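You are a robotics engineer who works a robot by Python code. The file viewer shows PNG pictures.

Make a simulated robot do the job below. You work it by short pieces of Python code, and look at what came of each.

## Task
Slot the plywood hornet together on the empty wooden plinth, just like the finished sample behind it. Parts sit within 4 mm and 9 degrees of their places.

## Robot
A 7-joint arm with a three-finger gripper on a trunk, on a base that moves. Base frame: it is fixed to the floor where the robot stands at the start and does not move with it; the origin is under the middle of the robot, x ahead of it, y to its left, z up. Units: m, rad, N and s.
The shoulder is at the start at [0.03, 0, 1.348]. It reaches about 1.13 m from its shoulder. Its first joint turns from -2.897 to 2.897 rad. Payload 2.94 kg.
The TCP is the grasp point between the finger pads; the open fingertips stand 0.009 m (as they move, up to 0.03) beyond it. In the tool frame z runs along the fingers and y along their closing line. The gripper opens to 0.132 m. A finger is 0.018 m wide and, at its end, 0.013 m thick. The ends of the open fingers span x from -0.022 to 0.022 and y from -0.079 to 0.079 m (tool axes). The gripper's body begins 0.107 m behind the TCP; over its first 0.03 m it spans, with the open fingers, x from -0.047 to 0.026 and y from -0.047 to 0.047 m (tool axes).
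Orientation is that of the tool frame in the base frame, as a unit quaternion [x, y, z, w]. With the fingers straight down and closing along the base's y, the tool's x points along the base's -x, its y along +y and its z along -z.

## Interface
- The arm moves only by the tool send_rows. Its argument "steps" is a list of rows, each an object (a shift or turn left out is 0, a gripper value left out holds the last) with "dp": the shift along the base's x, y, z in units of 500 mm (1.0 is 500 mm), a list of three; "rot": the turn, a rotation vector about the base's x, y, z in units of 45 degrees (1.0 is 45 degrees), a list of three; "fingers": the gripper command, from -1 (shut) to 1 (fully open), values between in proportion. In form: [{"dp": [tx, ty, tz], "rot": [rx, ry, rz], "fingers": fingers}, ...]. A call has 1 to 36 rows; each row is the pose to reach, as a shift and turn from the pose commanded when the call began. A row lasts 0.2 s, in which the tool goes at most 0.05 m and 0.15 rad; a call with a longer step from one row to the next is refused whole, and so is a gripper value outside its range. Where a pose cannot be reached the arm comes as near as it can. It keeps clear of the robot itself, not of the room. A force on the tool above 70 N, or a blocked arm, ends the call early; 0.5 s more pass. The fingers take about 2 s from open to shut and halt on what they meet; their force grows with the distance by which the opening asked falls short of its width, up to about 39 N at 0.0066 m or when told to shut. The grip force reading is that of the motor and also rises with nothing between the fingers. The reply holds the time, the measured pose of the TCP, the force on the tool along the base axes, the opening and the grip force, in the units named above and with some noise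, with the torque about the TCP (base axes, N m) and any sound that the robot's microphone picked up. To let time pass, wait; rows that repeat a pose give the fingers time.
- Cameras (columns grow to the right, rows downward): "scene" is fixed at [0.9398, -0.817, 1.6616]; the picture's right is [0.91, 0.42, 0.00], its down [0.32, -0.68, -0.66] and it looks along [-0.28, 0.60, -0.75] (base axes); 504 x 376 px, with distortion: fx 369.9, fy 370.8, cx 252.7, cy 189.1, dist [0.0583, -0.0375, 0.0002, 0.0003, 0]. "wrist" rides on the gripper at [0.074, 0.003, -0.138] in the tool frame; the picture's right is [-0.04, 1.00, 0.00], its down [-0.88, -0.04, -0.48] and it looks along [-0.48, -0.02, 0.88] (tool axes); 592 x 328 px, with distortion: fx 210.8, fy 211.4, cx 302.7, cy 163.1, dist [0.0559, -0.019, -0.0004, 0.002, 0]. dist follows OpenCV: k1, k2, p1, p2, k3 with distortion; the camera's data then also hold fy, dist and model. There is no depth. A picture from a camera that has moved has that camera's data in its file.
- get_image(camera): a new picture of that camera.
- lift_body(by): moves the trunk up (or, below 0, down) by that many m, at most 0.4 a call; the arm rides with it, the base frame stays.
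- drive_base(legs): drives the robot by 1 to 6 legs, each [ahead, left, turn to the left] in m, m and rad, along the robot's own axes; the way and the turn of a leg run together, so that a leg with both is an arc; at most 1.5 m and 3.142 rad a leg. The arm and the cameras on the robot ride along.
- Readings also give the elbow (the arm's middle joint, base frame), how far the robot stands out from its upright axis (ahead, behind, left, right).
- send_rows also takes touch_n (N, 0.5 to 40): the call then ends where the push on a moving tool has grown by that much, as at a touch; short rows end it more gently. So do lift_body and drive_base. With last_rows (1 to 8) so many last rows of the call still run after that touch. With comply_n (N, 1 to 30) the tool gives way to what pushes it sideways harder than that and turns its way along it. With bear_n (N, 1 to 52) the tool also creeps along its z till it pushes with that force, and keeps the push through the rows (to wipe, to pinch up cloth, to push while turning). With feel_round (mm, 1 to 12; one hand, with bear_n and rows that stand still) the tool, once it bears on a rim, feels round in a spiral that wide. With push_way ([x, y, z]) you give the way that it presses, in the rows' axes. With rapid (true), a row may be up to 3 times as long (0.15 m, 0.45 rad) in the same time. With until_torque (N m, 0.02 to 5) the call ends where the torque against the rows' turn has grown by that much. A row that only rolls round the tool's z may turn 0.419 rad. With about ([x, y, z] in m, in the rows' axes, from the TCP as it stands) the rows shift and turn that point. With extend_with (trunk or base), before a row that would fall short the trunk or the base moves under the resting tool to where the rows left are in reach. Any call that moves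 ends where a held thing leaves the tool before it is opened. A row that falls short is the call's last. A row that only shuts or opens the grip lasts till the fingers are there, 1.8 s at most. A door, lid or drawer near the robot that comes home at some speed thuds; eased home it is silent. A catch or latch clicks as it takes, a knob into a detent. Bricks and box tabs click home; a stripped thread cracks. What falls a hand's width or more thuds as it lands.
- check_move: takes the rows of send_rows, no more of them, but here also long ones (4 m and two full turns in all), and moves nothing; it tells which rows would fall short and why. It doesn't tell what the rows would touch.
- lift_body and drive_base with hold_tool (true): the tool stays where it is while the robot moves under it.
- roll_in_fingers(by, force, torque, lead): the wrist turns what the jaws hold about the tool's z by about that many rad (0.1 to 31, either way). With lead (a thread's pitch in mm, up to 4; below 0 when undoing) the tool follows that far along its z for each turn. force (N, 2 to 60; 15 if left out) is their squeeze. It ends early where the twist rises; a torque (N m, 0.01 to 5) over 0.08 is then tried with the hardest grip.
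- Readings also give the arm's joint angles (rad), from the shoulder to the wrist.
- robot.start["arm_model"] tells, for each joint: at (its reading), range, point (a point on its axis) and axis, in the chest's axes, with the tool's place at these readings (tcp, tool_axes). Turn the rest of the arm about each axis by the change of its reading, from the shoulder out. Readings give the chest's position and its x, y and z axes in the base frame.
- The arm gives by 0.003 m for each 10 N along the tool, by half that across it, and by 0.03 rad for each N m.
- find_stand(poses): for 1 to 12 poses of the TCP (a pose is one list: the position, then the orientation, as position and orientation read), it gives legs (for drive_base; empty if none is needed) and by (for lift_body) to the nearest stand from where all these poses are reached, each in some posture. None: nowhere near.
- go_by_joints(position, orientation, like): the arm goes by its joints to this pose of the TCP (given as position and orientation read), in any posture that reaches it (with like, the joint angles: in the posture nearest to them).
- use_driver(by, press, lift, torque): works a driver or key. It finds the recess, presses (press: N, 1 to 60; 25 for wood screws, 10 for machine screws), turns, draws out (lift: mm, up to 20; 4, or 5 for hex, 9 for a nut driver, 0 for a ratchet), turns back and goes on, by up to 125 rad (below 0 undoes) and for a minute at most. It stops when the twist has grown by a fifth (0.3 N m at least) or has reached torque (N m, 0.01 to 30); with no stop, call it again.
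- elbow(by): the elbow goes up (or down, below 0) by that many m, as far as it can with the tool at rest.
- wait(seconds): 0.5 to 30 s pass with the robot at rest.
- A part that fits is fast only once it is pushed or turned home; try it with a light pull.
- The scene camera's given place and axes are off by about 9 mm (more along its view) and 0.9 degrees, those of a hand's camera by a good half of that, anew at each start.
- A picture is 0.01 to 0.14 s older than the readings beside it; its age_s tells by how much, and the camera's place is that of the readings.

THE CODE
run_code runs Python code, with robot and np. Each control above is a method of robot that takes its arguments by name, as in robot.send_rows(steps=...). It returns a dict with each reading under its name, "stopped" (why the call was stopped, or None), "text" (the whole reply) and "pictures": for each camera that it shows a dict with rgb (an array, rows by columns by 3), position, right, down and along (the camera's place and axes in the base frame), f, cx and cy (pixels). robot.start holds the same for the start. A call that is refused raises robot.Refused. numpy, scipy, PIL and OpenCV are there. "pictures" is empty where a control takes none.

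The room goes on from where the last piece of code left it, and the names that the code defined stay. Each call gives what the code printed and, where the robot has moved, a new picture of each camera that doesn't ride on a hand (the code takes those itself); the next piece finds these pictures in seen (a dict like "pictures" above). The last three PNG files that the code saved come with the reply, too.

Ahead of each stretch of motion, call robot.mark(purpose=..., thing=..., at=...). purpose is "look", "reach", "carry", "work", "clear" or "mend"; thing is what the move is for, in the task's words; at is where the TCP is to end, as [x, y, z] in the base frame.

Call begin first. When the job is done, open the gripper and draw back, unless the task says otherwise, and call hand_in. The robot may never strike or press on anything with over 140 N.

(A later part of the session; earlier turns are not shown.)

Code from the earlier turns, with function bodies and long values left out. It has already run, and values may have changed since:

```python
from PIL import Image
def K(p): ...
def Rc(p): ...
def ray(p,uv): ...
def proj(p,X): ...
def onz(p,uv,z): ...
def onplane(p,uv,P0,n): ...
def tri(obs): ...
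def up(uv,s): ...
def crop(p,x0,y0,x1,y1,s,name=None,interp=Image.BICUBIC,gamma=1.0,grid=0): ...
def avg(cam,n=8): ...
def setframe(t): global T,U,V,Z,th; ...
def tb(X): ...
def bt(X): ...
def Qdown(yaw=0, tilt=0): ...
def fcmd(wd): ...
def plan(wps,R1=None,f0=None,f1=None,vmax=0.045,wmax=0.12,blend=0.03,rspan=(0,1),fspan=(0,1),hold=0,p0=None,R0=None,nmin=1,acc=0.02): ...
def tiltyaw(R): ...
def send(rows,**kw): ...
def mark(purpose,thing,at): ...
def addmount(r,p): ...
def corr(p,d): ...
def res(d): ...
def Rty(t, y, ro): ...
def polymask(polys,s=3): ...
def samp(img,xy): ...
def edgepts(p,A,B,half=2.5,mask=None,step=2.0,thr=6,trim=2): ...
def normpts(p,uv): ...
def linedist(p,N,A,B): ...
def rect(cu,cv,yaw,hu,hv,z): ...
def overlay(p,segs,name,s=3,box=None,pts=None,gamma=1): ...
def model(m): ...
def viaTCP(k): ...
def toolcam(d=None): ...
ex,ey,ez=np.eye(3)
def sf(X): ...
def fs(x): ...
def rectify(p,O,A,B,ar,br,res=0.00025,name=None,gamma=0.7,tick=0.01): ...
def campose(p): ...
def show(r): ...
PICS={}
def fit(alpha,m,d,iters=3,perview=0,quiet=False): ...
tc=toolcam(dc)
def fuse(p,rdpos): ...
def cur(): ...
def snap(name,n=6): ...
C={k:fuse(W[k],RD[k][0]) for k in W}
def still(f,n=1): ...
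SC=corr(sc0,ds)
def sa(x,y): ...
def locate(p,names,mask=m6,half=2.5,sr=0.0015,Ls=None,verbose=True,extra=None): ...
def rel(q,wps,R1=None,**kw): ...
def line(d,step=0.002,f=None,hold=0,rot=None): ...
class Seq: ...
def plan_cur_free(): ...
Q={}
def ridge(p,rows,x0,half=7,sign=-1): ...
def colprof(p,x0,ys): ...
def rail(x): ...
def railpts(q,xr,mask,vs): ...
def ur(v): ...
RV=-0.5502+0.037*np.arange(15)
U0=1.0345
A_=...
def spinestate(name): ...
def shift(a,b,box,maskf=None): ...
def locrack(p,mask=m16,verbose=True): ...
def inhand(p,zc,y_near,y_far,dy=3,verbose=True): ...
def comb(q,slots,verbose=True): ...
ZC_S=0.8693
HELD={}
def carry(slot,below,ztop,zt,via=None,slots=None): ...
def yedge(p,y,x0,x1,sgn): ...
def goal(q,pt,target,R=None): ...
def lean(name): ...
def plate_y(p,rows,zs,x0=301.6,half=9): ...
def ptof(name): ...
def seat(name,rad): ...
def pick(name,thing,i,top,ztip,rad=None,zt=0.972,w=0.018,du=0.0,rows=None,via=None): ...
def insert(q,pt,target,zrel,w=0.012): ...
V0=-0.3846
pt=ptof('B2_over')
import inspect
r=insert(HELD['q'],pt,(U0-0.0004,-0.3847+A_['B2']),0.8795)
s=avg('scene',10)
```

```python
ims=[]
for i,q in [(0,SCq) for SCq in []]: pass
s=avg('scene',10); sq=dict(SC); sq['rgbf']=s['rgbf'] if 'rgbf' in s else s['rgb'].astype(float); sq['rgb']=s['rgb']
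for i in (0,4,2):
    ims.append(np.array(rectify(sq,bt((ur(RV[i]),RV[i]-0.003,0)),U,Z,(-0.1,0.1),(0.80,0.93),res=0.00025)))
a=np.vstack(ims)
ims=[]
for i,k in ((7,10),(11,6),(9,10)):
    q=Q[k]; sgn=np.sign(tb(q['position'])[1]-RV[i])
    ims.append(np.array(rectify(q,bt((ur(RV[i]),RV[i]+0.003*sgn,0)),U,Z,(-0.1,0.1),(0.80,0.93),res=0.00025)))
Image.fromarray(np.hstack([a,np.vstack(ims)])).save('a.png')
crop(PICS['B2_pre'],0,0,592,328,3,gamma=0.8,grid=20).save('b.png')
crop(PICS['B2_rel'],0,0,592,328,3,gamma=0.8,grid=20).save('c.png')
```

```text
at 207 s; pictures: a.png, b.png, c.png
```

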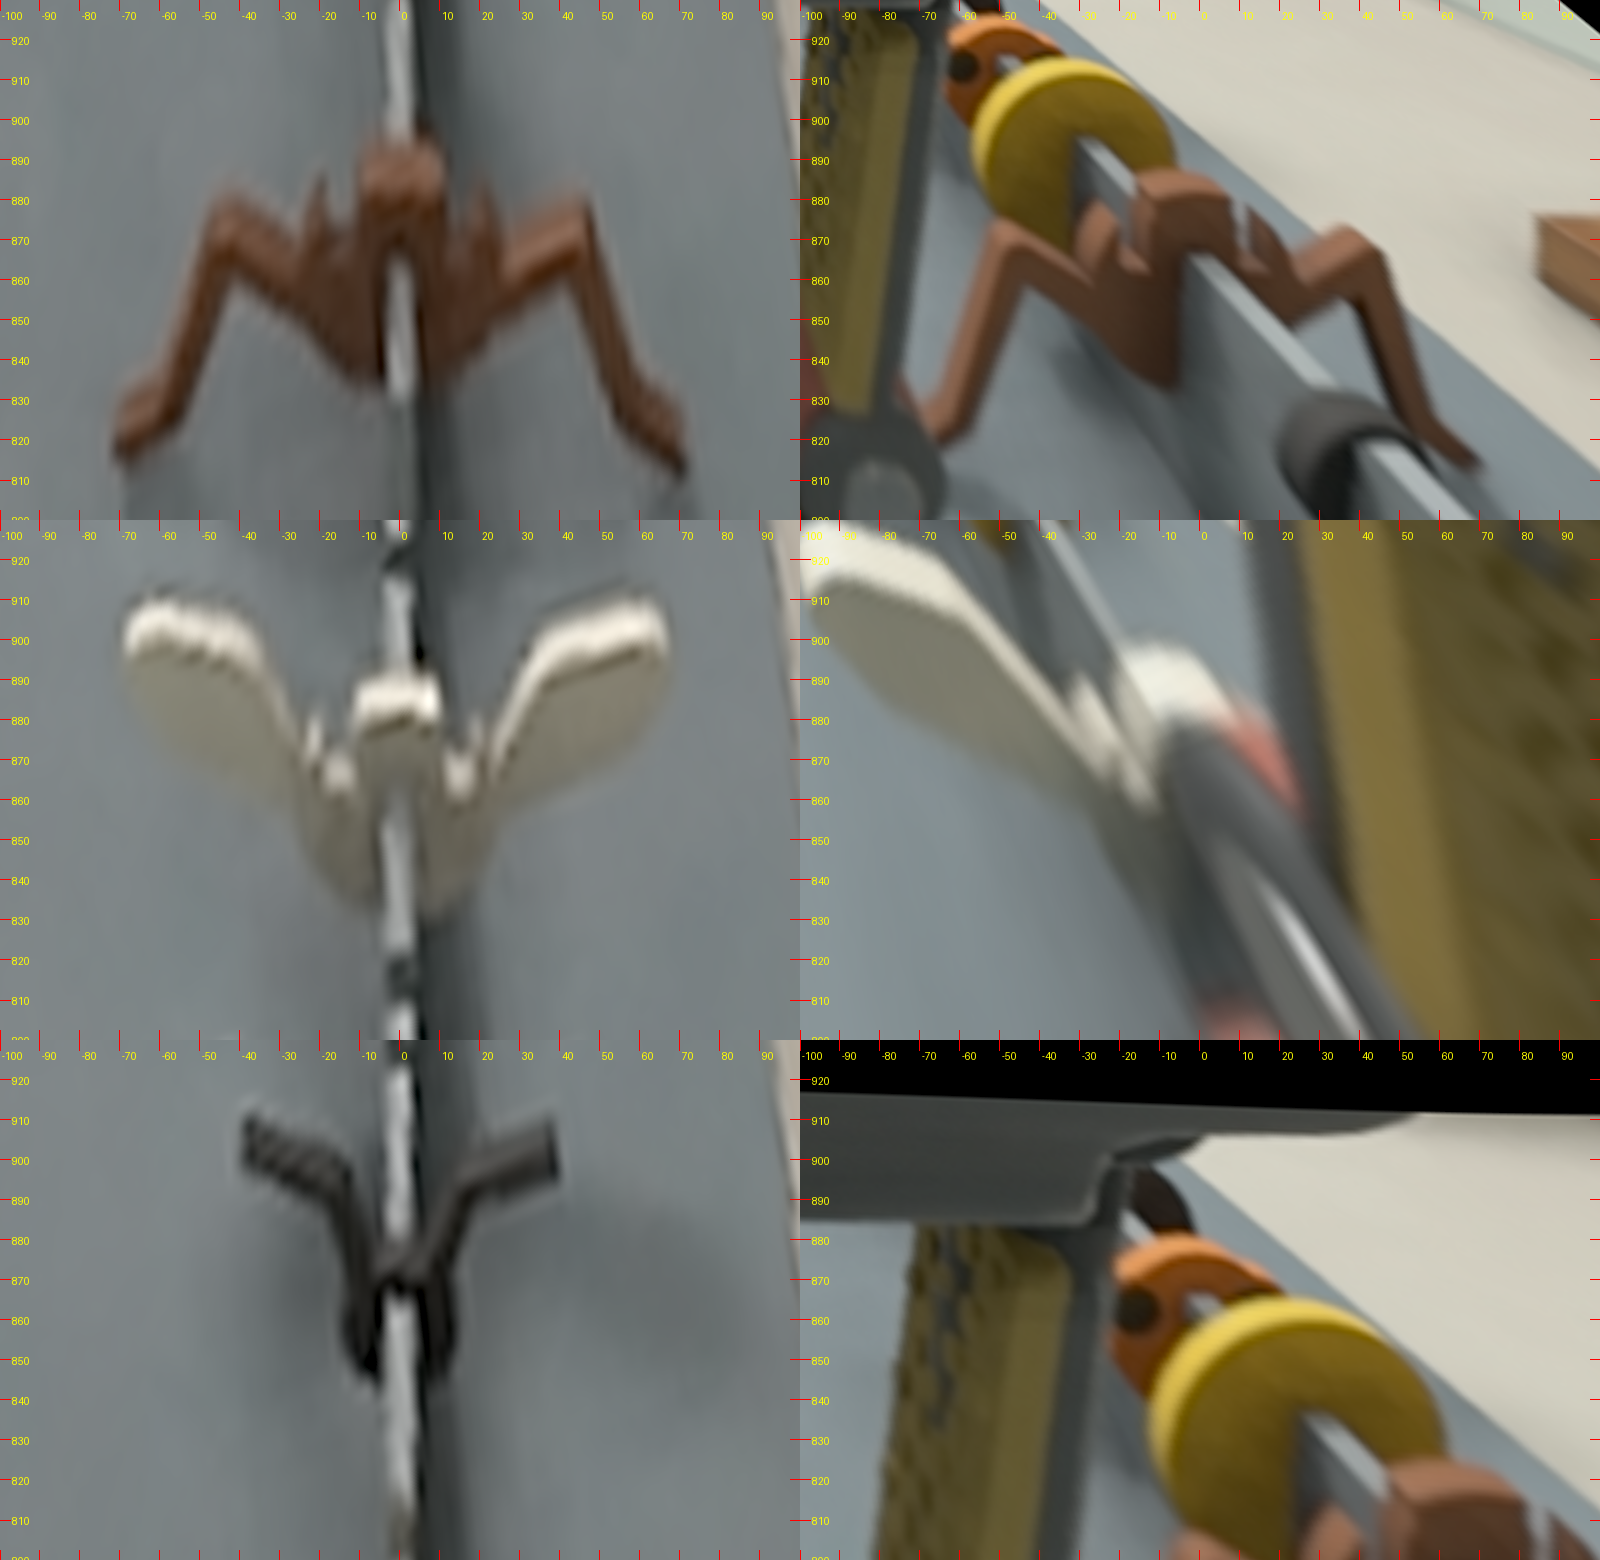

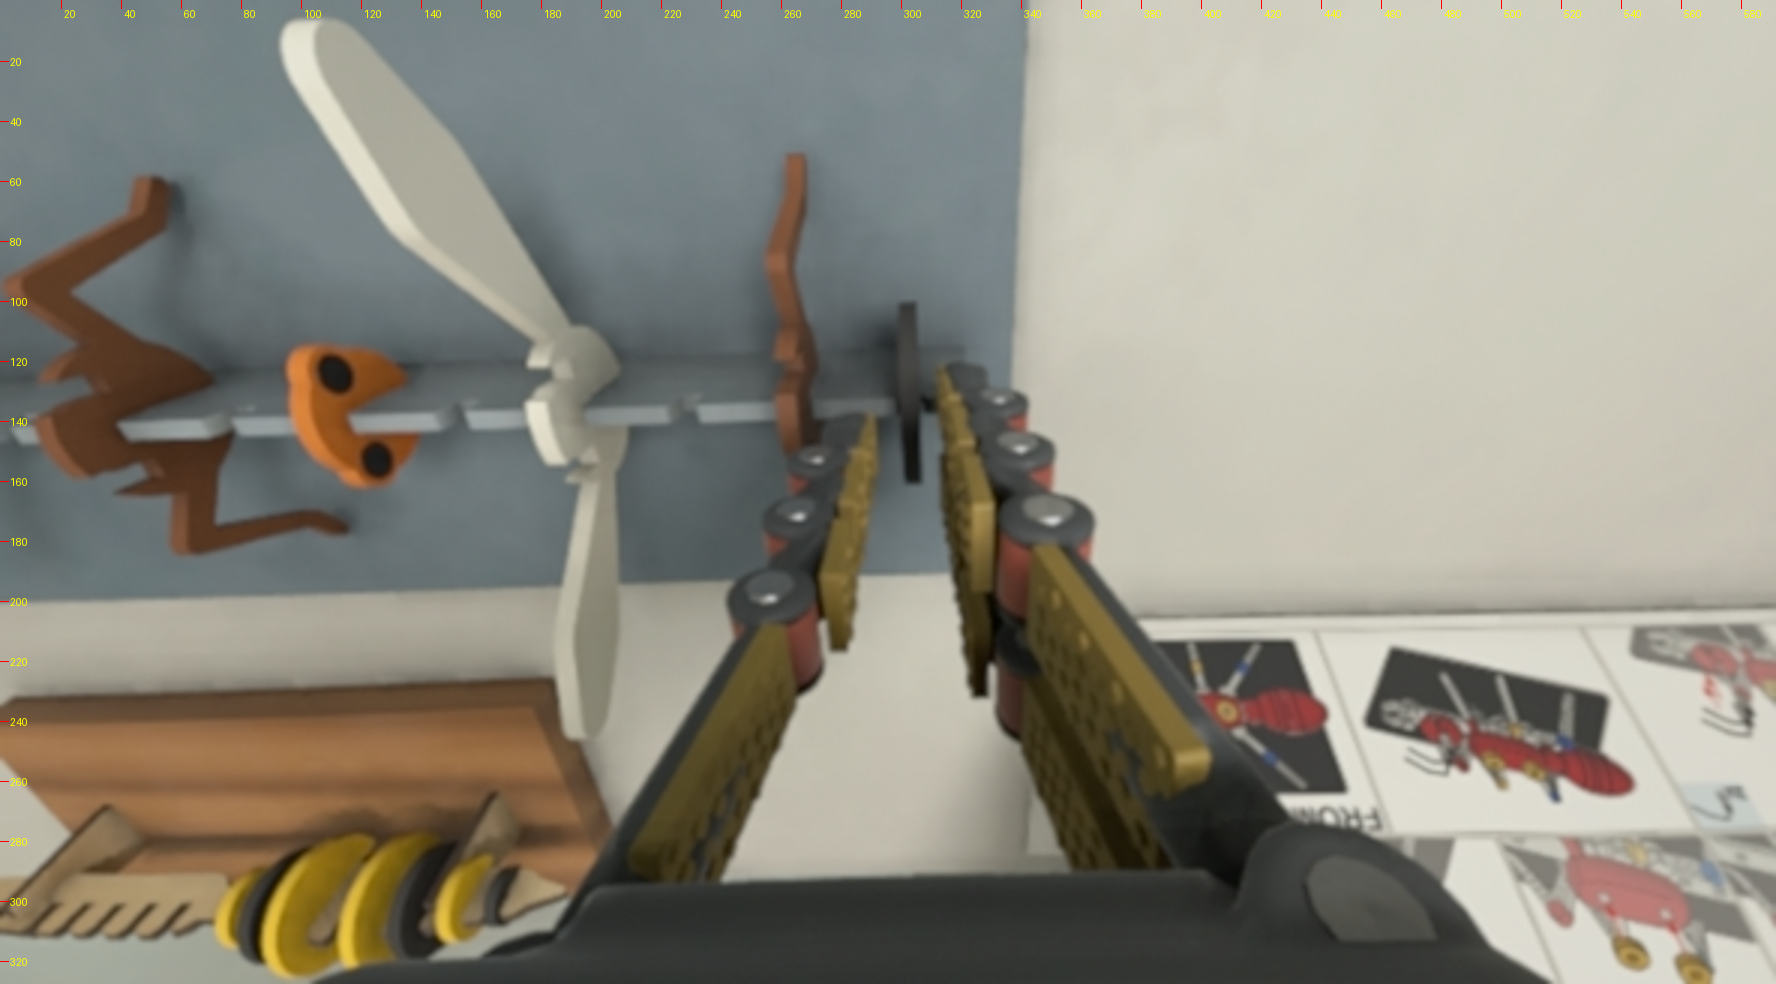

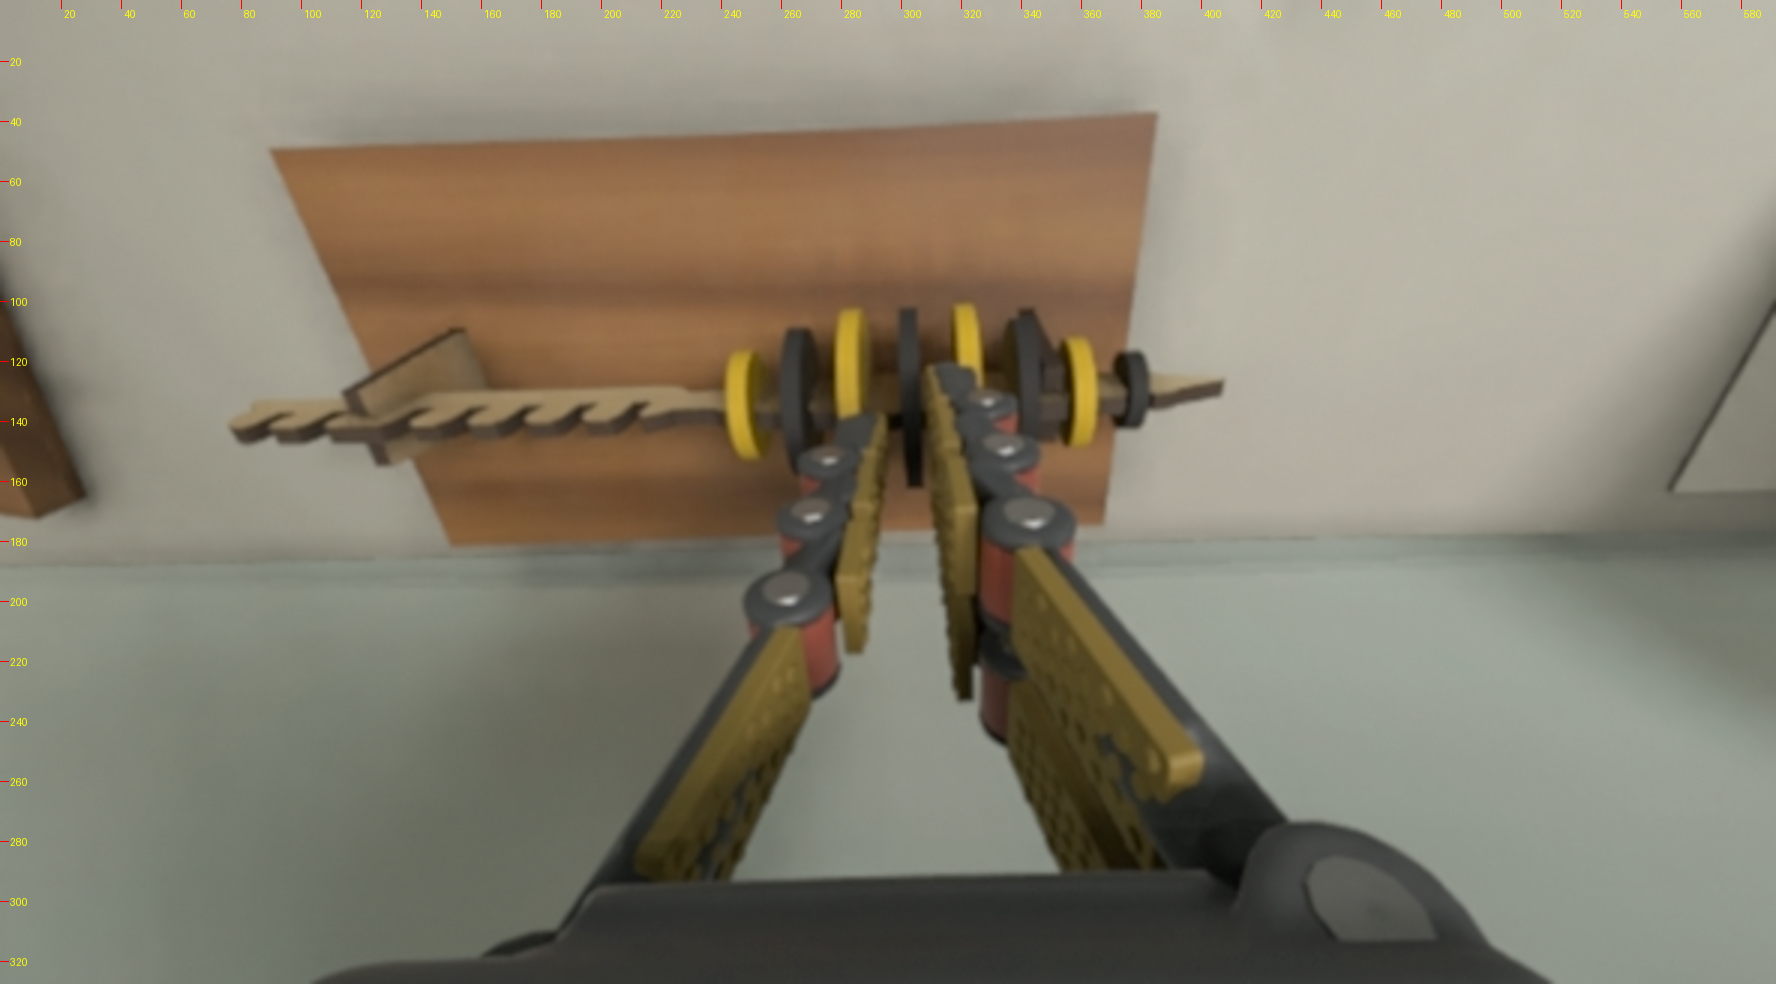

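```python
def platefit(p,pts,x=None,zc=None,verbose=True):
    """pts: (dx, dz above the centre) on the held plate's upper edge; fits y = y0 + a*dx + b*dz"""
    x=HELD['x'] if x is None else x; zc=HELD['zc'] if zc is None else zc
    P=np.array([[x+dx,0,zc-dz] for dx,dz in pts]); uv=proj(tc,P); o=[]
    for (c,y),Pi in zip(uv,P): o.append(plate_y(p,[y],[Pi[2]],x0=c)[0])
    o=np.array(o)
    if verbose: print([(pts[i],round(uv[i,1]),round(o[i,0],1),round(o[i,1],1),round(o[i,2]*1000,2)) for i in range(len(pts))])
    return o[:,2]
LEGP=[(0.066,-0.039),(0.040,0.013),(-0.040,0.013),(-0.052,-0.010)]
pick('L3','leg piece',7,0.882,0.8712,rows=[(0.04,0.870),(-0.04,0.870)])
print(HELD['zc'],HELD['x'])
platefit(PICS['L3_grip'],LEGP)
Image.fromarray(np.hstack([np.array(crop(PICS[n],255,30,350,200,6,gamma=0.7,grid=10)) for n in ('L3_pre','L3_grip')])).save('a.png')
```

```text
t 209.3 tcp [ 780.9 -290.6  930.8] rd-cam [1.3 1.4 0.3] tyr [-0.15 -0.33 -0.23] F [-0.   0.5 -0.7] T [0.01 0.01 0.  ] w 0.0168 gf 0.1 stop None
t 210.4 tcp [ 779.3 -290.9  918. ] rd-cam [1.3 0.4 0.4] tyr [-0.32 -0.34 -0.31] F [-0.2  0.3  0.4] T [ 0.02  0.01 -0.02] w 0.0168 gf 0.1 stop None
loc shift [ 0.87 -0.7  -1.11] rot [ 0.04 -0.03 -0.12] tcp [ 780.1 -291.6  916.9] [('T1', 44, -0.03), ('T2', 124, 0.01), ('T3', 63, -0.0)]
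rail pts 109 offset mm -0.21 slope deg -0.08 rail top in tool [-2.   0.3 51.1]
plate [[301.15, 6.5, 0.0006], [304.4, 5.6, 0.0006]] offset seen 0.61, by the map 0.40
t 211.7 tcp [ 782.  -291.5  902.2] rd-cam [1.5 0.8 0.4] tyr [-0.41 -0.29 -0.36] F [-0.5 -0.4  0.2] T [-0.02 -0.01 -0.02] w 0.0126 gf 0.1 stop None
t 212.7 tcp [ 782.3 -291.4  902.1] rd-cam [0.9 1.1 0.3] tyr [-0.29 -0.27 -0.23] F [-0.4  3.4  0.6] T [ 0.13 -0.   -0.01] w 0.0059 gf 34.1 stop None
    ['mean force: [0.0, 1.07, 0.14]']
loc shift [-0.39 -0.94 -0.58] rot [ 0.03 -0.01 -0.11] tcp [ 781.9 -292.3  901.5] [('T1', 23, -0.02), ('T2', 131, -0.0), ('T3', 41, 0.0)]
rail pts 114 offset mm -0.16 slope deg -0.10 rail top in tool [-0.2  0.1 35.8]
0.04499986970420955 -0.00017945329323712468
[((0.066, -0.039), 57, np.float64(295.4), np.float64(3.9), np.float64(-3.69)), ((0.04, 0.013), 97, np.float64(300.5), np.float64(7.6), np.float64(0.23)), ((-0.04, 0.013), 183, np.float64(298.9), np.float64(5.5), np.float64(-4.88)), ((-0.052, -0.01), 180, np.float64(299.0), np.float64(4.7), np.float64(-5.61))]
at 213 s; pictures: scene, a.png
```

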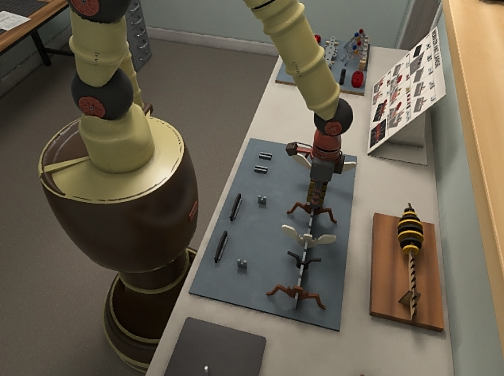

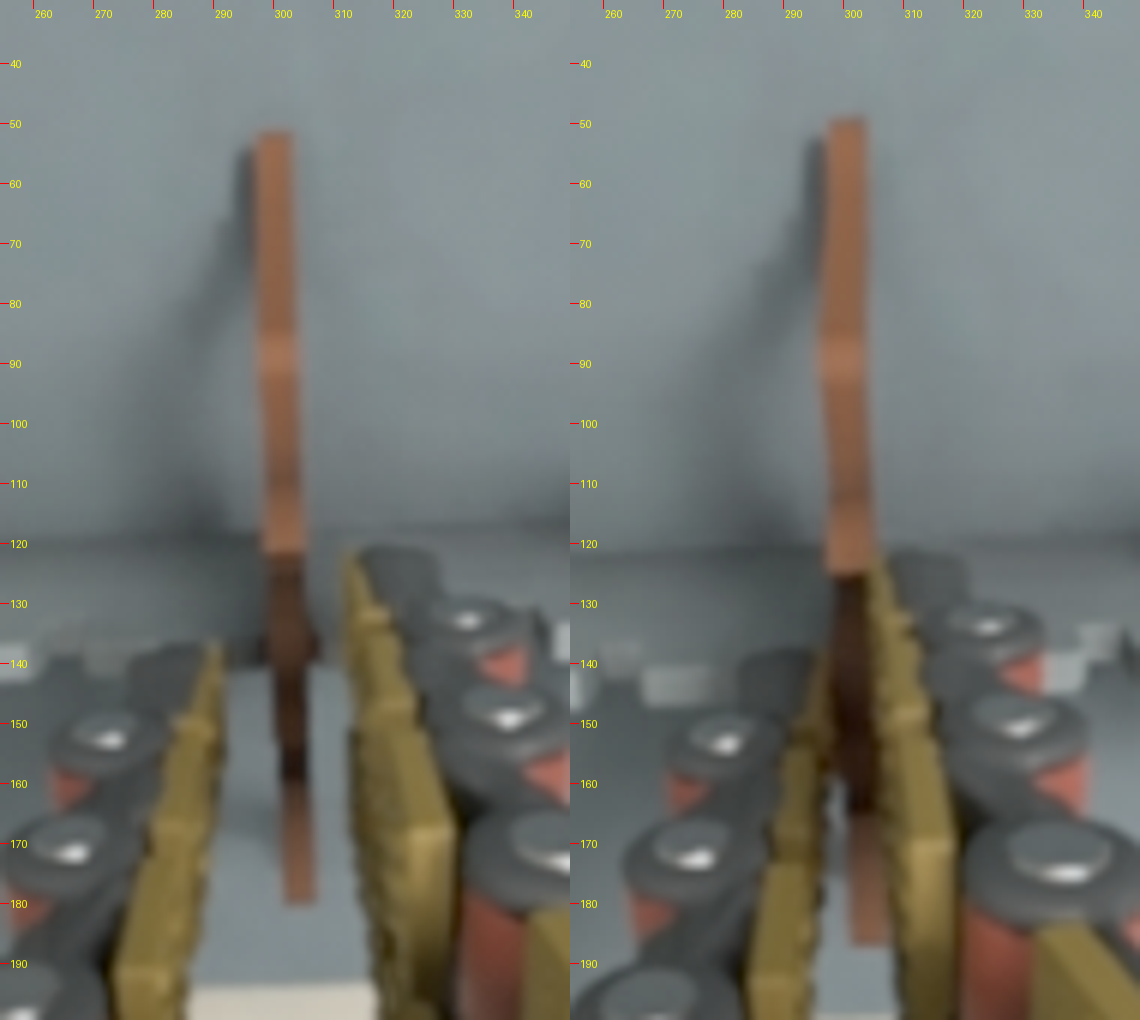

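```python
def band(p,y,x0,sc,half=7):
    """middle and width of the band of high score sc(rgb) in picture row y"""
    xs=np.arange(x0-half,x0+half,0.1); pr=sc(np.mean([samp(p['rgbf'],np.c_[xs,xs*0+y+k]) for k in (-1,0,1)],0)); g=pr[10:]-pr[:-10]; xx=xs[5:-5]
    m=len(g)//2; i=g[:m+10].argmax(); j=m-10+g[m-10:].argmin(); return (xx[i]+xx[j])/2,xx[j]-xx[i]
def platefit(p,pts,sc,verbose=True):
    x=HELD['x']; zc=HELD['zc']; P=np.array([[x+dx,0,zc-dz] for dx,dz in pts]); uv=proj(tc,P); o=[]
    for (c,y),Pi in zip(uv,P):
        m,w=band(p,y,c,sc); o.append((y,m,w,onplane(tc,(m,y),[0,0,Pi[2]],ez)[0,1]*1000))
    o=np.array(o)
    if verbose: print(o.round(2).tolist())
    return o[:,3]/1000
red=lambda c:(c[:,0]-c[:,1])/(c.sum(1)+30)
platefit(PICS['L3_grip'],[(0.066,-0.039),(0.045,0.015),(-0.040,0.013)],red)
carry('L3',0.025,0.886,1.0,via=[(0.955,V0+A_['L3']+0.005,1.002)],slots=['L1','FW','L2','HW'])
platefit(PICS['L3_over'],[(0.066,-0.039),(0.045,0.015),(-0.040,0.013)],red)
crop(PICS['L3_over'],200,20,400,220,5,gamma=0.7,grid=10).save('a.png')
```

```text
[[56.89, 300.16, 7.0, 0.75], [90.87, 299.92, 7.9, 0.04], [182.7, 304.05, 5.1, 0.14]]
t 216.4 tcp [1036.1 -408.8  967.5] rd-cam [1.3 0.8 0.6] tyr [-0.23  0.14 -0.48] F [ 0.   0.1 -0.3] T [0.03 0.03 0.04] w 0.0059 gf 38.2 stop None
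t 217.4 tcp [1034.7 -409.7  959.8] rd-cam [0.6 0.4 0.7] tyr [-0.2   0.23 -0.43] F [ 0.3 -0.4 -0.1] T [0.01 0.02 0.02] w 0.0059 gf 38.9 stop None
loc shift [-0.38 -0.75 -0.83] rot [-0.01 -0.02 -0.09] tcp [1034.3 -410.4  959. ] [('P0', 133, -0.0), ('P1', 49, -0.01), ('P2', 51, 0.01), ('P3', 57, 0.0)]
slots [(-97, 0.3), (-79, -0.05), (-61, -0.0), (-43, -0.0)]
V0 -0.38450000000000006
part centre [1034.3 -410.8  909. ] slot v -409.3 located-cmd [-0.7 -1.1 -1. ]
[[56.89, 298.91, 6.1, -0.42], [90.87, 299.42, 7.7, -0.34], [182.7, 303.95, 4.5, 0.05]]
at 217 s; pictures: scene, b.png, c.png, a.png
```

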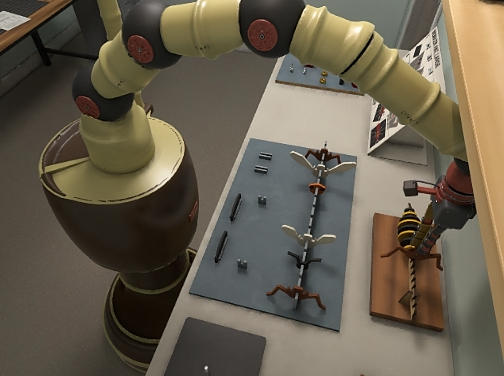

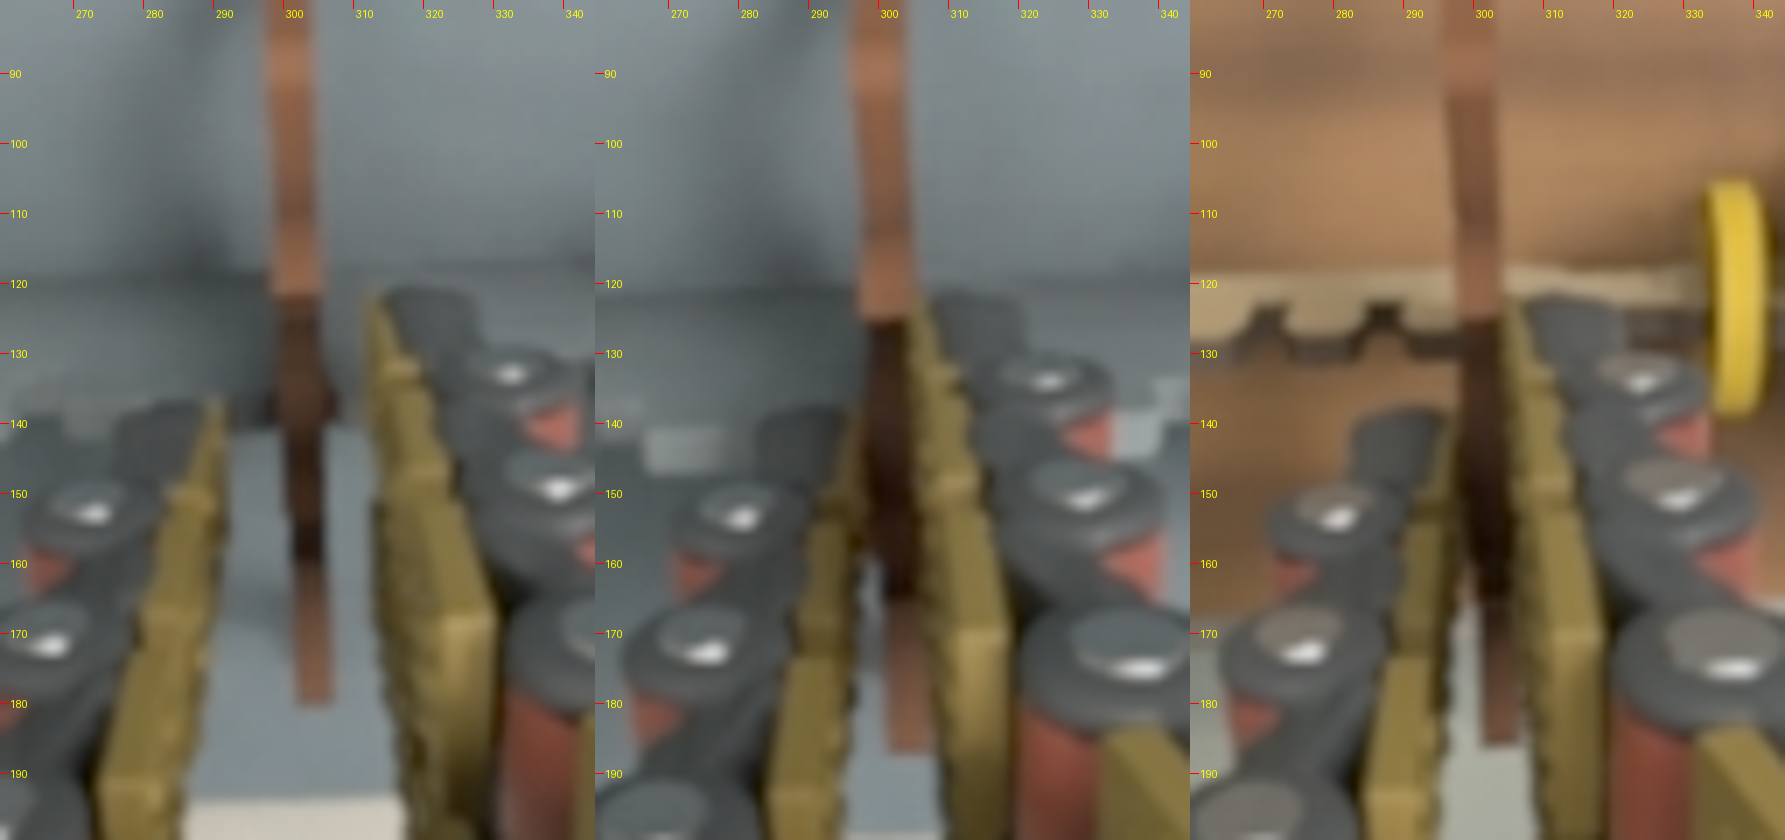

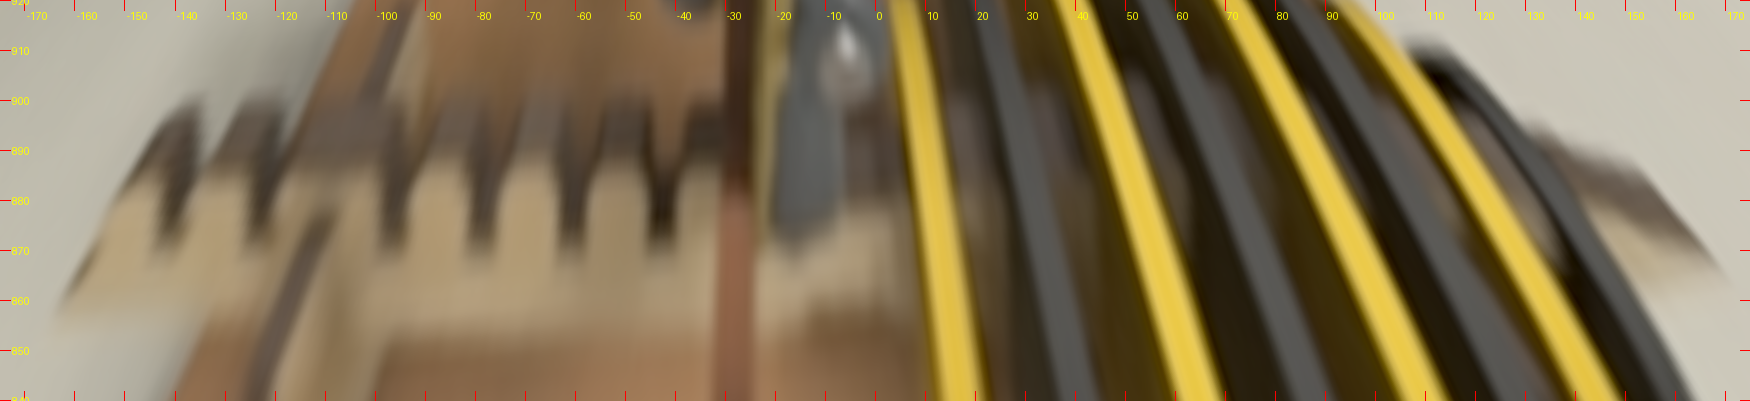

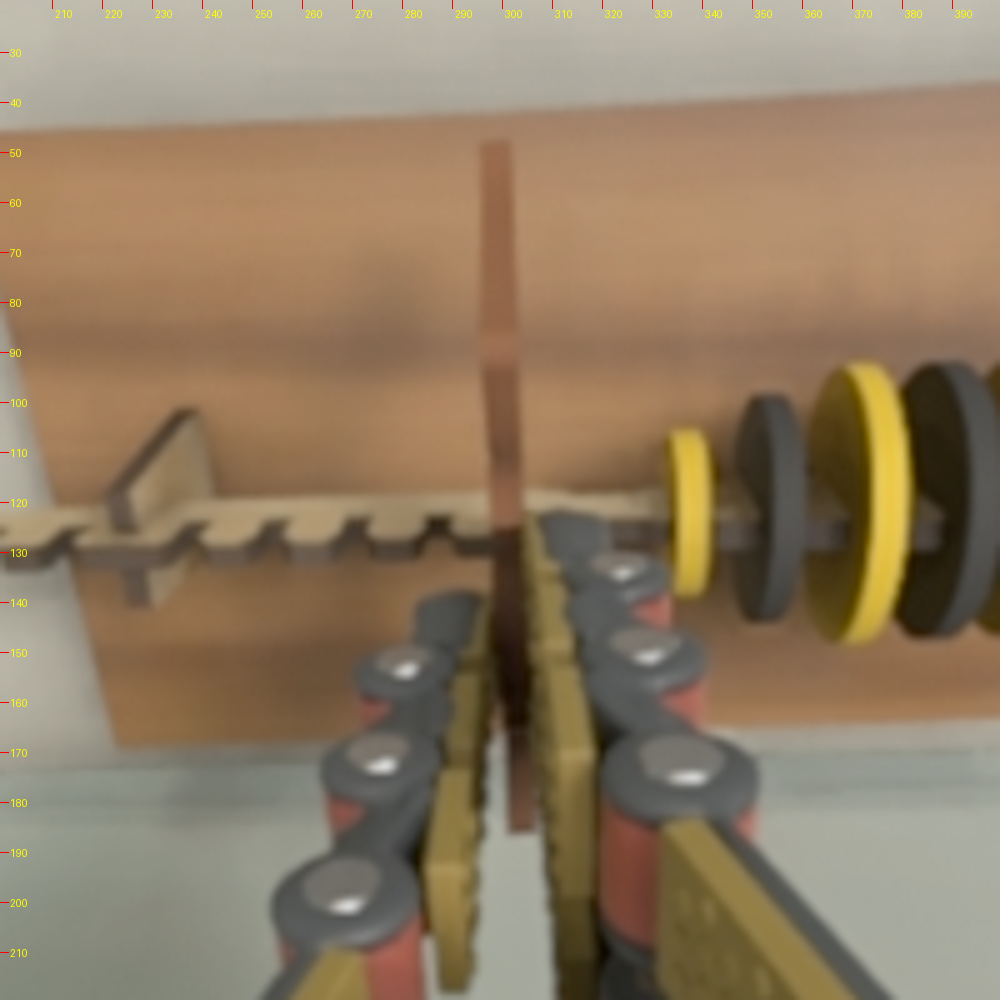

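```python
def vedge(p,x,y0,half=4,sc=None):
    ys=np.arange(y0-half,y0+half,0.1); pr=np.mean([samp(p['rgbf'],np.c_[ys*0+x+k,ys]) for k in (-1,0,1)],0); g=np.linalg.norm(pr[10:]-pr[:-10],axis=1); return ys[5:-5][g.argmax()]
for n,y3,zc,x in (('L3_pre',(51.3,121.6,180.2),0.0604,-0.002),('L3_grip',(49.2,125,187.2),0.045,-0.0002),('L3_over',(47.5,125,186),0.045,-0.0002)):
    p=PICS[n]; e=[vedge(p,xx,y) for xx,y in zip((299.5,301,304),y3)]
    f=onplane(tc,(299.5,e[0]),[0,0,zc+0.041],ez)[0]; ear=onplane(tc,(301,e[1]),[x+0.0185,0,0],[1,0,0])[0]; k=onplane(tc,(304,e[2]),[x-0.0455,0,0],[1,0,0])[0]
    print(n,np.round(e,1),'foot dx %.1f'%((f[0]-x)*1000),'ear dz %.1f'%((zc-ear[2])*1000),'far knee dz %.1f'%((zc-k[2])*1000))
```

```text
L3_pre [ 51.5 121.5 180.5] foot dx 72.0 ear dz 15.8 far knee dz 13.2
L3_grip [ 49.3 125.1 187.4] foot dx 72.1 ear dz 16.0 far knee dz 12.9
L3_over [ 47.6 124.9 186.3] foot dx 73.4 ear dz 15.5 far knee dz 11.0
at 217 s; pictures: none, as the robot has not moved
```

```python
pt=np.array([0.0004,-0.0002,HELD['zc']])
r=insert(HELD['q'],pt,(U0,-0.3845+A_['L3']),0.8735)
print(r['stopped'], r['ft_force'])
crop(PICS['L3_rel'] if 'L3_rel' in PICS else PICS['L3_in'],200,20,400,220,5,gamma=0.7,grid=10).save('b.png')
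```

```text
t 220.0 tcp [1036.2 -407.1  919.4] rd-cam [ 1.6  0.2 -0. ] tyr [-0.17  0.16 -0.47] F [ 0.5  0.5 -0.6] T [ 0.01  0.02 -0.02] w 0.0059 gf 38.0 stop None
loc shift [-0.7  -0.91  0.52] rot [-0.01 -0.   -0.05] tcp [1035.5 -408.1  919.9] [('P0', 157, 0.02), ('P1', 54, -0.01), ('P2', 58, 0.01), ('P3', 63, 0.01)]
part centre [1035.  -408.6  874.9] aim [1034.5 -409.2] bias [-0.   0.1]
t 221.1 tcp [1035.7 -407.   918.9] rd-cam [1.6 0.2 0. ] tyr [-0.23  0.17 -0.49] F [ 0.3 -0.2  0.4] T [-0.02  0.02  0.  ] w 0.0121 gf 0.1 stop None
    ['mean force: [-0.09, -0.16, -0.17]']
None [0.4, 0.6, -0.6]
at 221 s; pictures: scene, a.png, b.png
```

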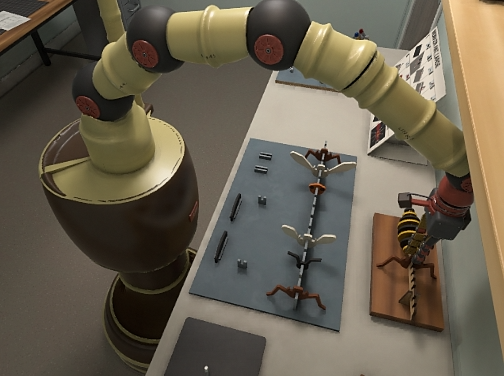

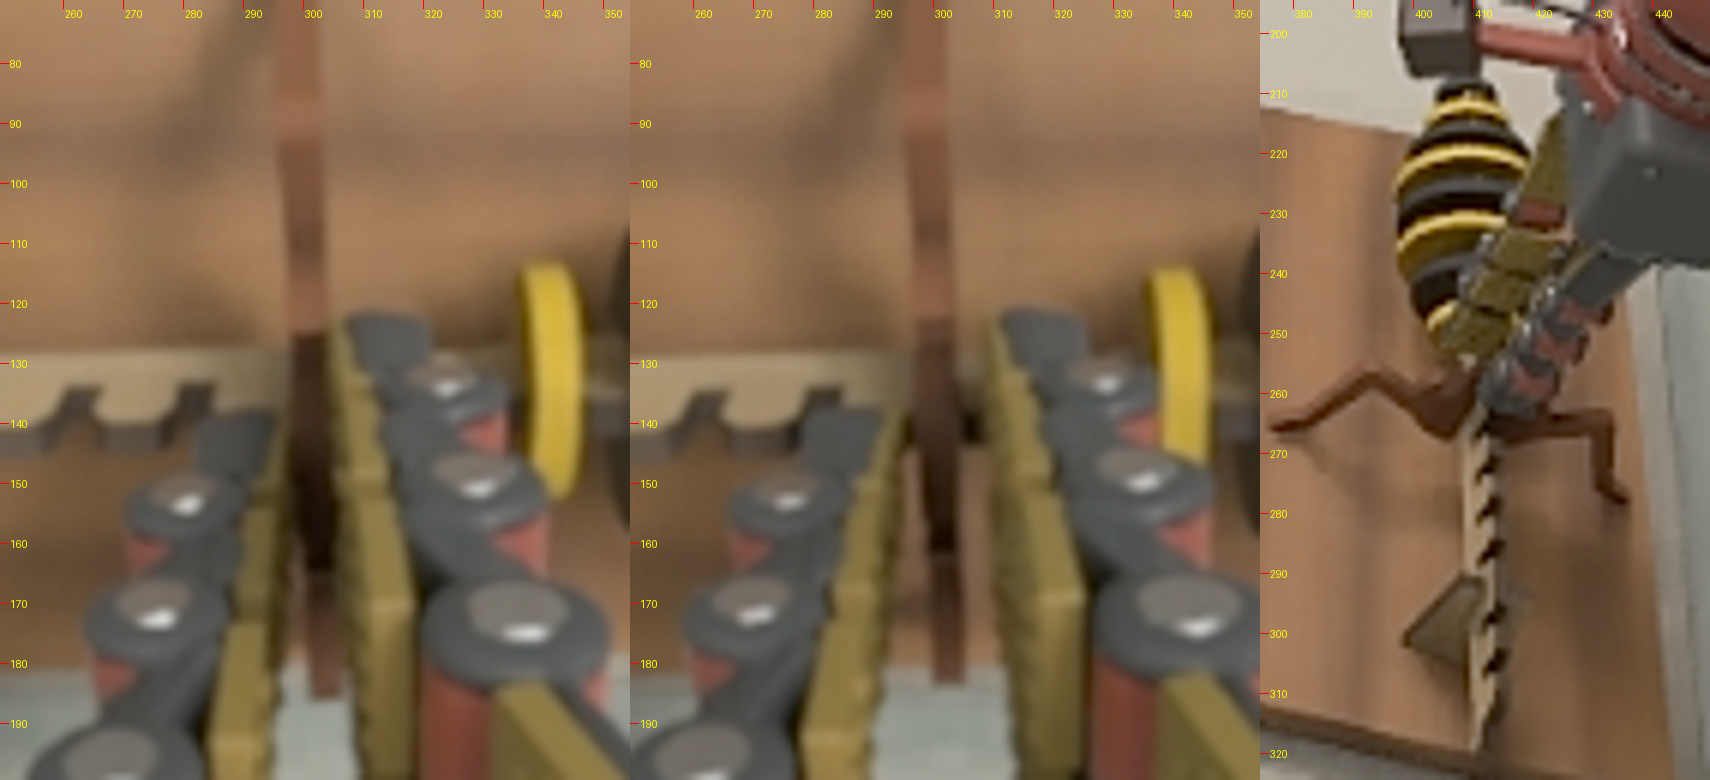

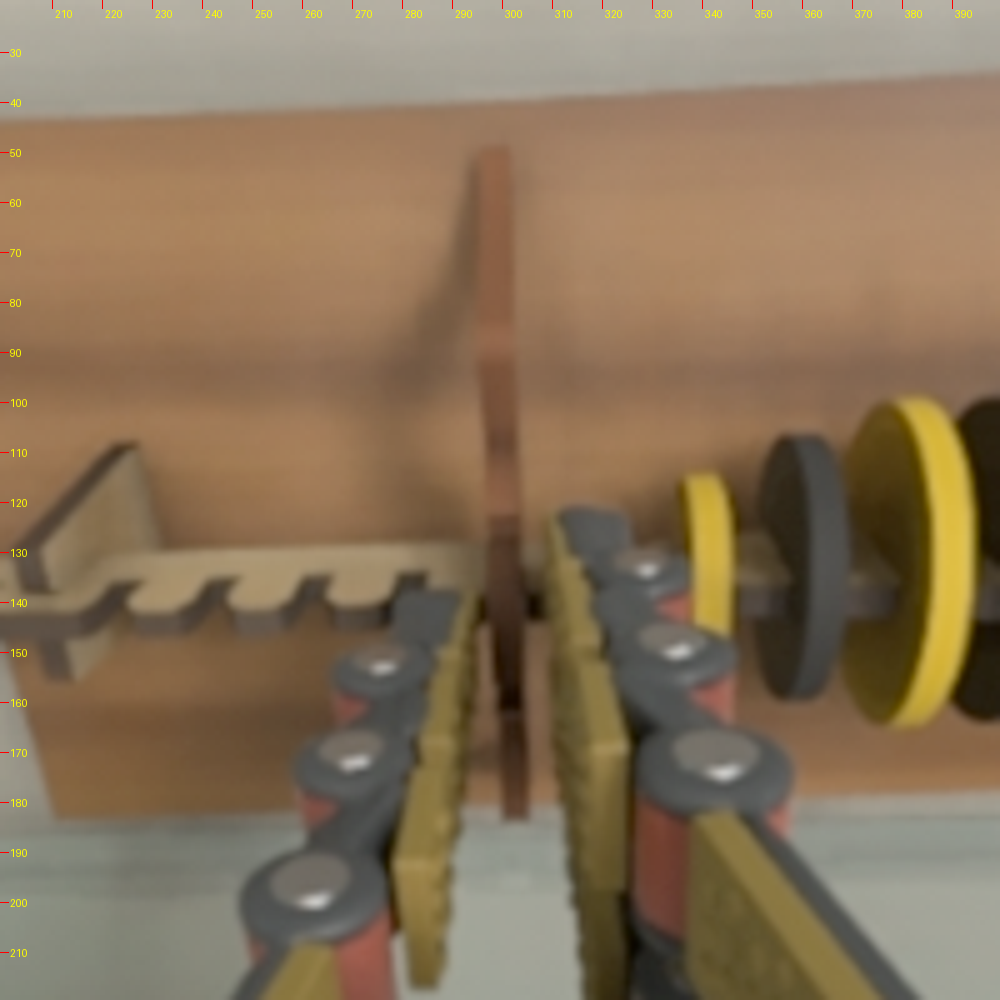

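```python
def legpose(p,zc,x):
    P=np.array([[x+0.072,0,zc+0.041],[x+0.0185,0,zc-0.0158],[x-0.0455,0,zc-0.013]]); uv=proj(tc,P)
    e=[vedge(p,*a) for a in uv]
    f=onplane(tc,(uv[0,0],e[0]),[0,0,zc+0.041],ez)[0]; ear=onplane(tc,(uv[1,0],e[1]),[x+0.0185,0,0],[1,0,0])[0]; k=onplane(tc,(uv[2,0],e[2]),[x-0.0455,0,0],[1,0,0])[0]
    print(np.round(e,1),'foot dx %.1f (72.0)'%((f[0]-x)*1000),'ear dz %.1f (15.8)'%((zc-ear[2])*1000),'far knee dz %.1f (13.0)'%((zc-k[2])*1000)); return f[0]-x-0.072
def seated(q):
    c=q['tR'].inv().apply(bt((U0,tb(q['tp'])[1],ZC_S))-q['tp']); return c[2],c[0]
legpose(PICS['L3_rel'],*seated(HELD['qrel']))
pick('L2','leg piece',13,0.882,0.8712,rows=[(0.04,0.870),(-0.04,0.870)],via=[(0.90,-0.20,0.975)])
LP=[(0.066,-0.039),(0.045,0.015),(-0.040,0.013)]
print(HELD['zc'],HELD['x']); platefit(PICS['L2_grip'],LP,red); legpose(PICS['L2_grip'],HELD['zc'],HELD['x'])
Image.fromarray(np.hstack([np.array(crop(PICS[n],255,30,350,200,6,gamma=0.7,grid=10)) for n in ('L2_pre','L2_grip')])).save('a.png')
```

```text
[ 48.6 122.4 183.8] foot dx 72.1 (72.0) ear dz 15.8 (15.8) far knee dz 12.6 (13.0)
t 225.0 tcp [784.4 -69.5 931. ] rd-cam [ 0.6  1.  -0.1] tyr [-0.27 -0.49 -0.54] F [ 0.2 -1.  -0.5] T [ 0.03 -0.02 -0.01] w 0.0171 gf 0.1 stop None
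t 225.8 tcp [784.1 -69.8 917.6] rd-cam [ 0.8  0.3 -0.4] tyr [-0.36 -0.43 -0.6 ] F [ 0.3 -0.3  0.3] T [ 0.03 -0.02  0.02] w 0.0171 gf 0.1 stop None
loc shift [-1.13 -0.27 -0.91] rot [ 0.05  0.02 -0.07] tcp [783.  -70.  916.6] [('T1', 80, 0.0), ('T2', 120, -0.02)]
rail pts 82 offset mm -0.39 slope deg -0.06 rail top in tool [-1.   0.5 50.9]
plate [[302.15, 6.5, 0.0015], [305.35, 5.5, 0.0016]] offset seen 1.55, by the map 0.82
t 226.8 tcp [786.6 -68.8 903.1] rd-cam [1.  0.9 1. ] tyr [-0.35 -0.46 -0.56] F [-0.7 -0.3 -0.4] T [ 0.06  0.01 -0.02] w 0.0131 gf 0.1 stop None
t 228.0 tcp [785.7 -69.2 902.8] rd-cam [1.6 1.5 1.1] tyr [-0.52 -0.57 -0.17] F [1.1 1.8 0. ] T [ 0.08  0.02 -0.05] w 0.0062 gf 38.3 stop None
    ['mean force: [-0.24, 0.79, 0.08]']
loc shift [-0.82  0.29 -0.53] rot [ 0.04  0.01 -0.03] tcp [784.9 -69.  902.3] [('T1', 89, -0.0), ('T2', 114, -0.02)]
rail pts 73 offset mm -0.44 slope deg 0.00 rail top in tool [ 1.   0.1 36.5]
0.04575419595690433 0.0009517684888941554
[[55.48, 299.11, 7.4, -0.19], [89.13, 299.26, 8.1, -0.42], [181.29, 304.95, 6.8, 1.06]]
[ 47.4 123.3 186. ] foot dx 72.5 (72.0) ear dz 15.5 (15.8) far knee dz 13.0 (13.0)
at 228 s; pictures: scene, a.png
```

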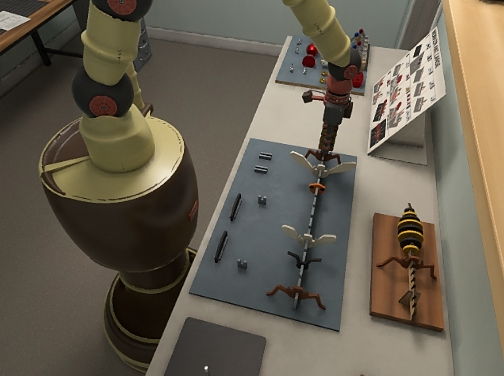

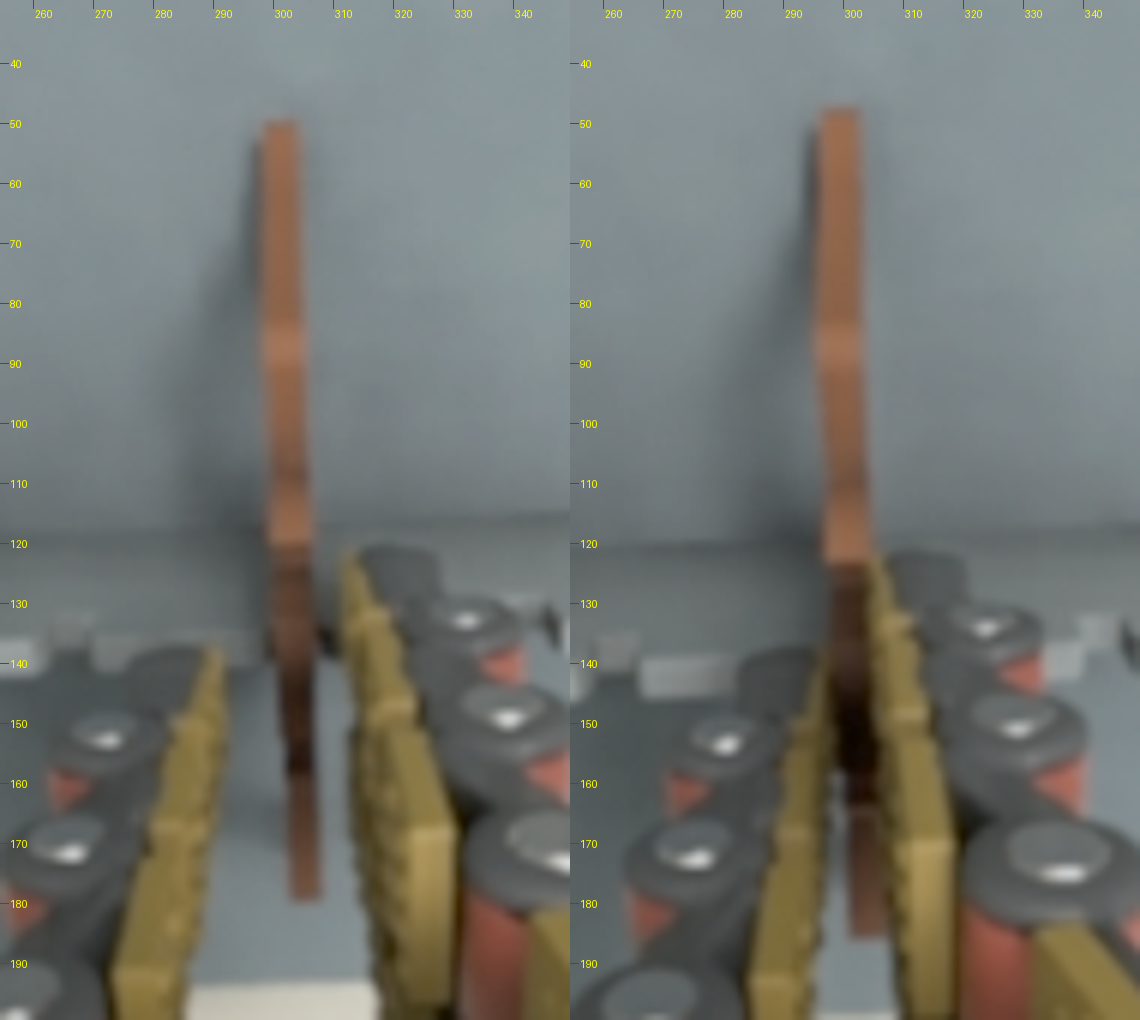

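```python
carry('L2',0.025,0.886,1.026,via=[(0.95,V0+A_['L2']+0.008,1.01)],slots=['L1','FW','HW'])
platefit(PICS['L2_over'],LP,red); legpose(PICS['L2_over'],HELD['zc'],HELD['x'])
crop(PICS['L2_over'],200,20,400,220,5,gamma=0.7,grid=10).save('a.png')
```

```text
t 232.6 tcp [1033.1 -445.5  967.9] rd-cam [1.  1.1 0.5] tyr [-0.2   0.14 -0.06] F [-1.1 -0.8 -0.6] T [-0.02 -0.01 -0.02] w 0.0062 gf 38.1 stop None
t 233.4 tcp [1034.7 -443.5  960.9] rd-cam [ 1.4  0.7 -0.1] tyr [-0.27  0.08 -0.13] F [-0.7 -0.4 -0.2] T [-0.03  0.03  0.01] w 0.0062 gf 38.6 stop None
loc shift [ 0.09 -0.96 -0.69] rot [-0.02 -0.02 -0.  ] tcp [1034.8 -444.5  960.2] [('P0', 133, 0.03), ('P1', 59, -0.03), ('P2', 52, 0.04), ('P3', 54, -0.03)]
slots [(-97, 0.05), (-79, 0.2), (-43, 0.2)]
V0 -0.3843000000000001
part centre [1033.6 -444.6  909.5] slot v -445.3 located-cmd [-1.4  0.8 -0.5]
[[55.48, 299.01, 6.2, -0.28], [89.13, 299.16, 6.9, -0.5], [181.29, 303.95, 4.6, 0.1]]
[ 47.4 123.3 186. ] foot dx 72.5 (72.0) ear dz 15.5 (15.8) far knee dz 13.0 (13.0)
at 233 s; pictures: scene, b.png, c.png, a.png
```

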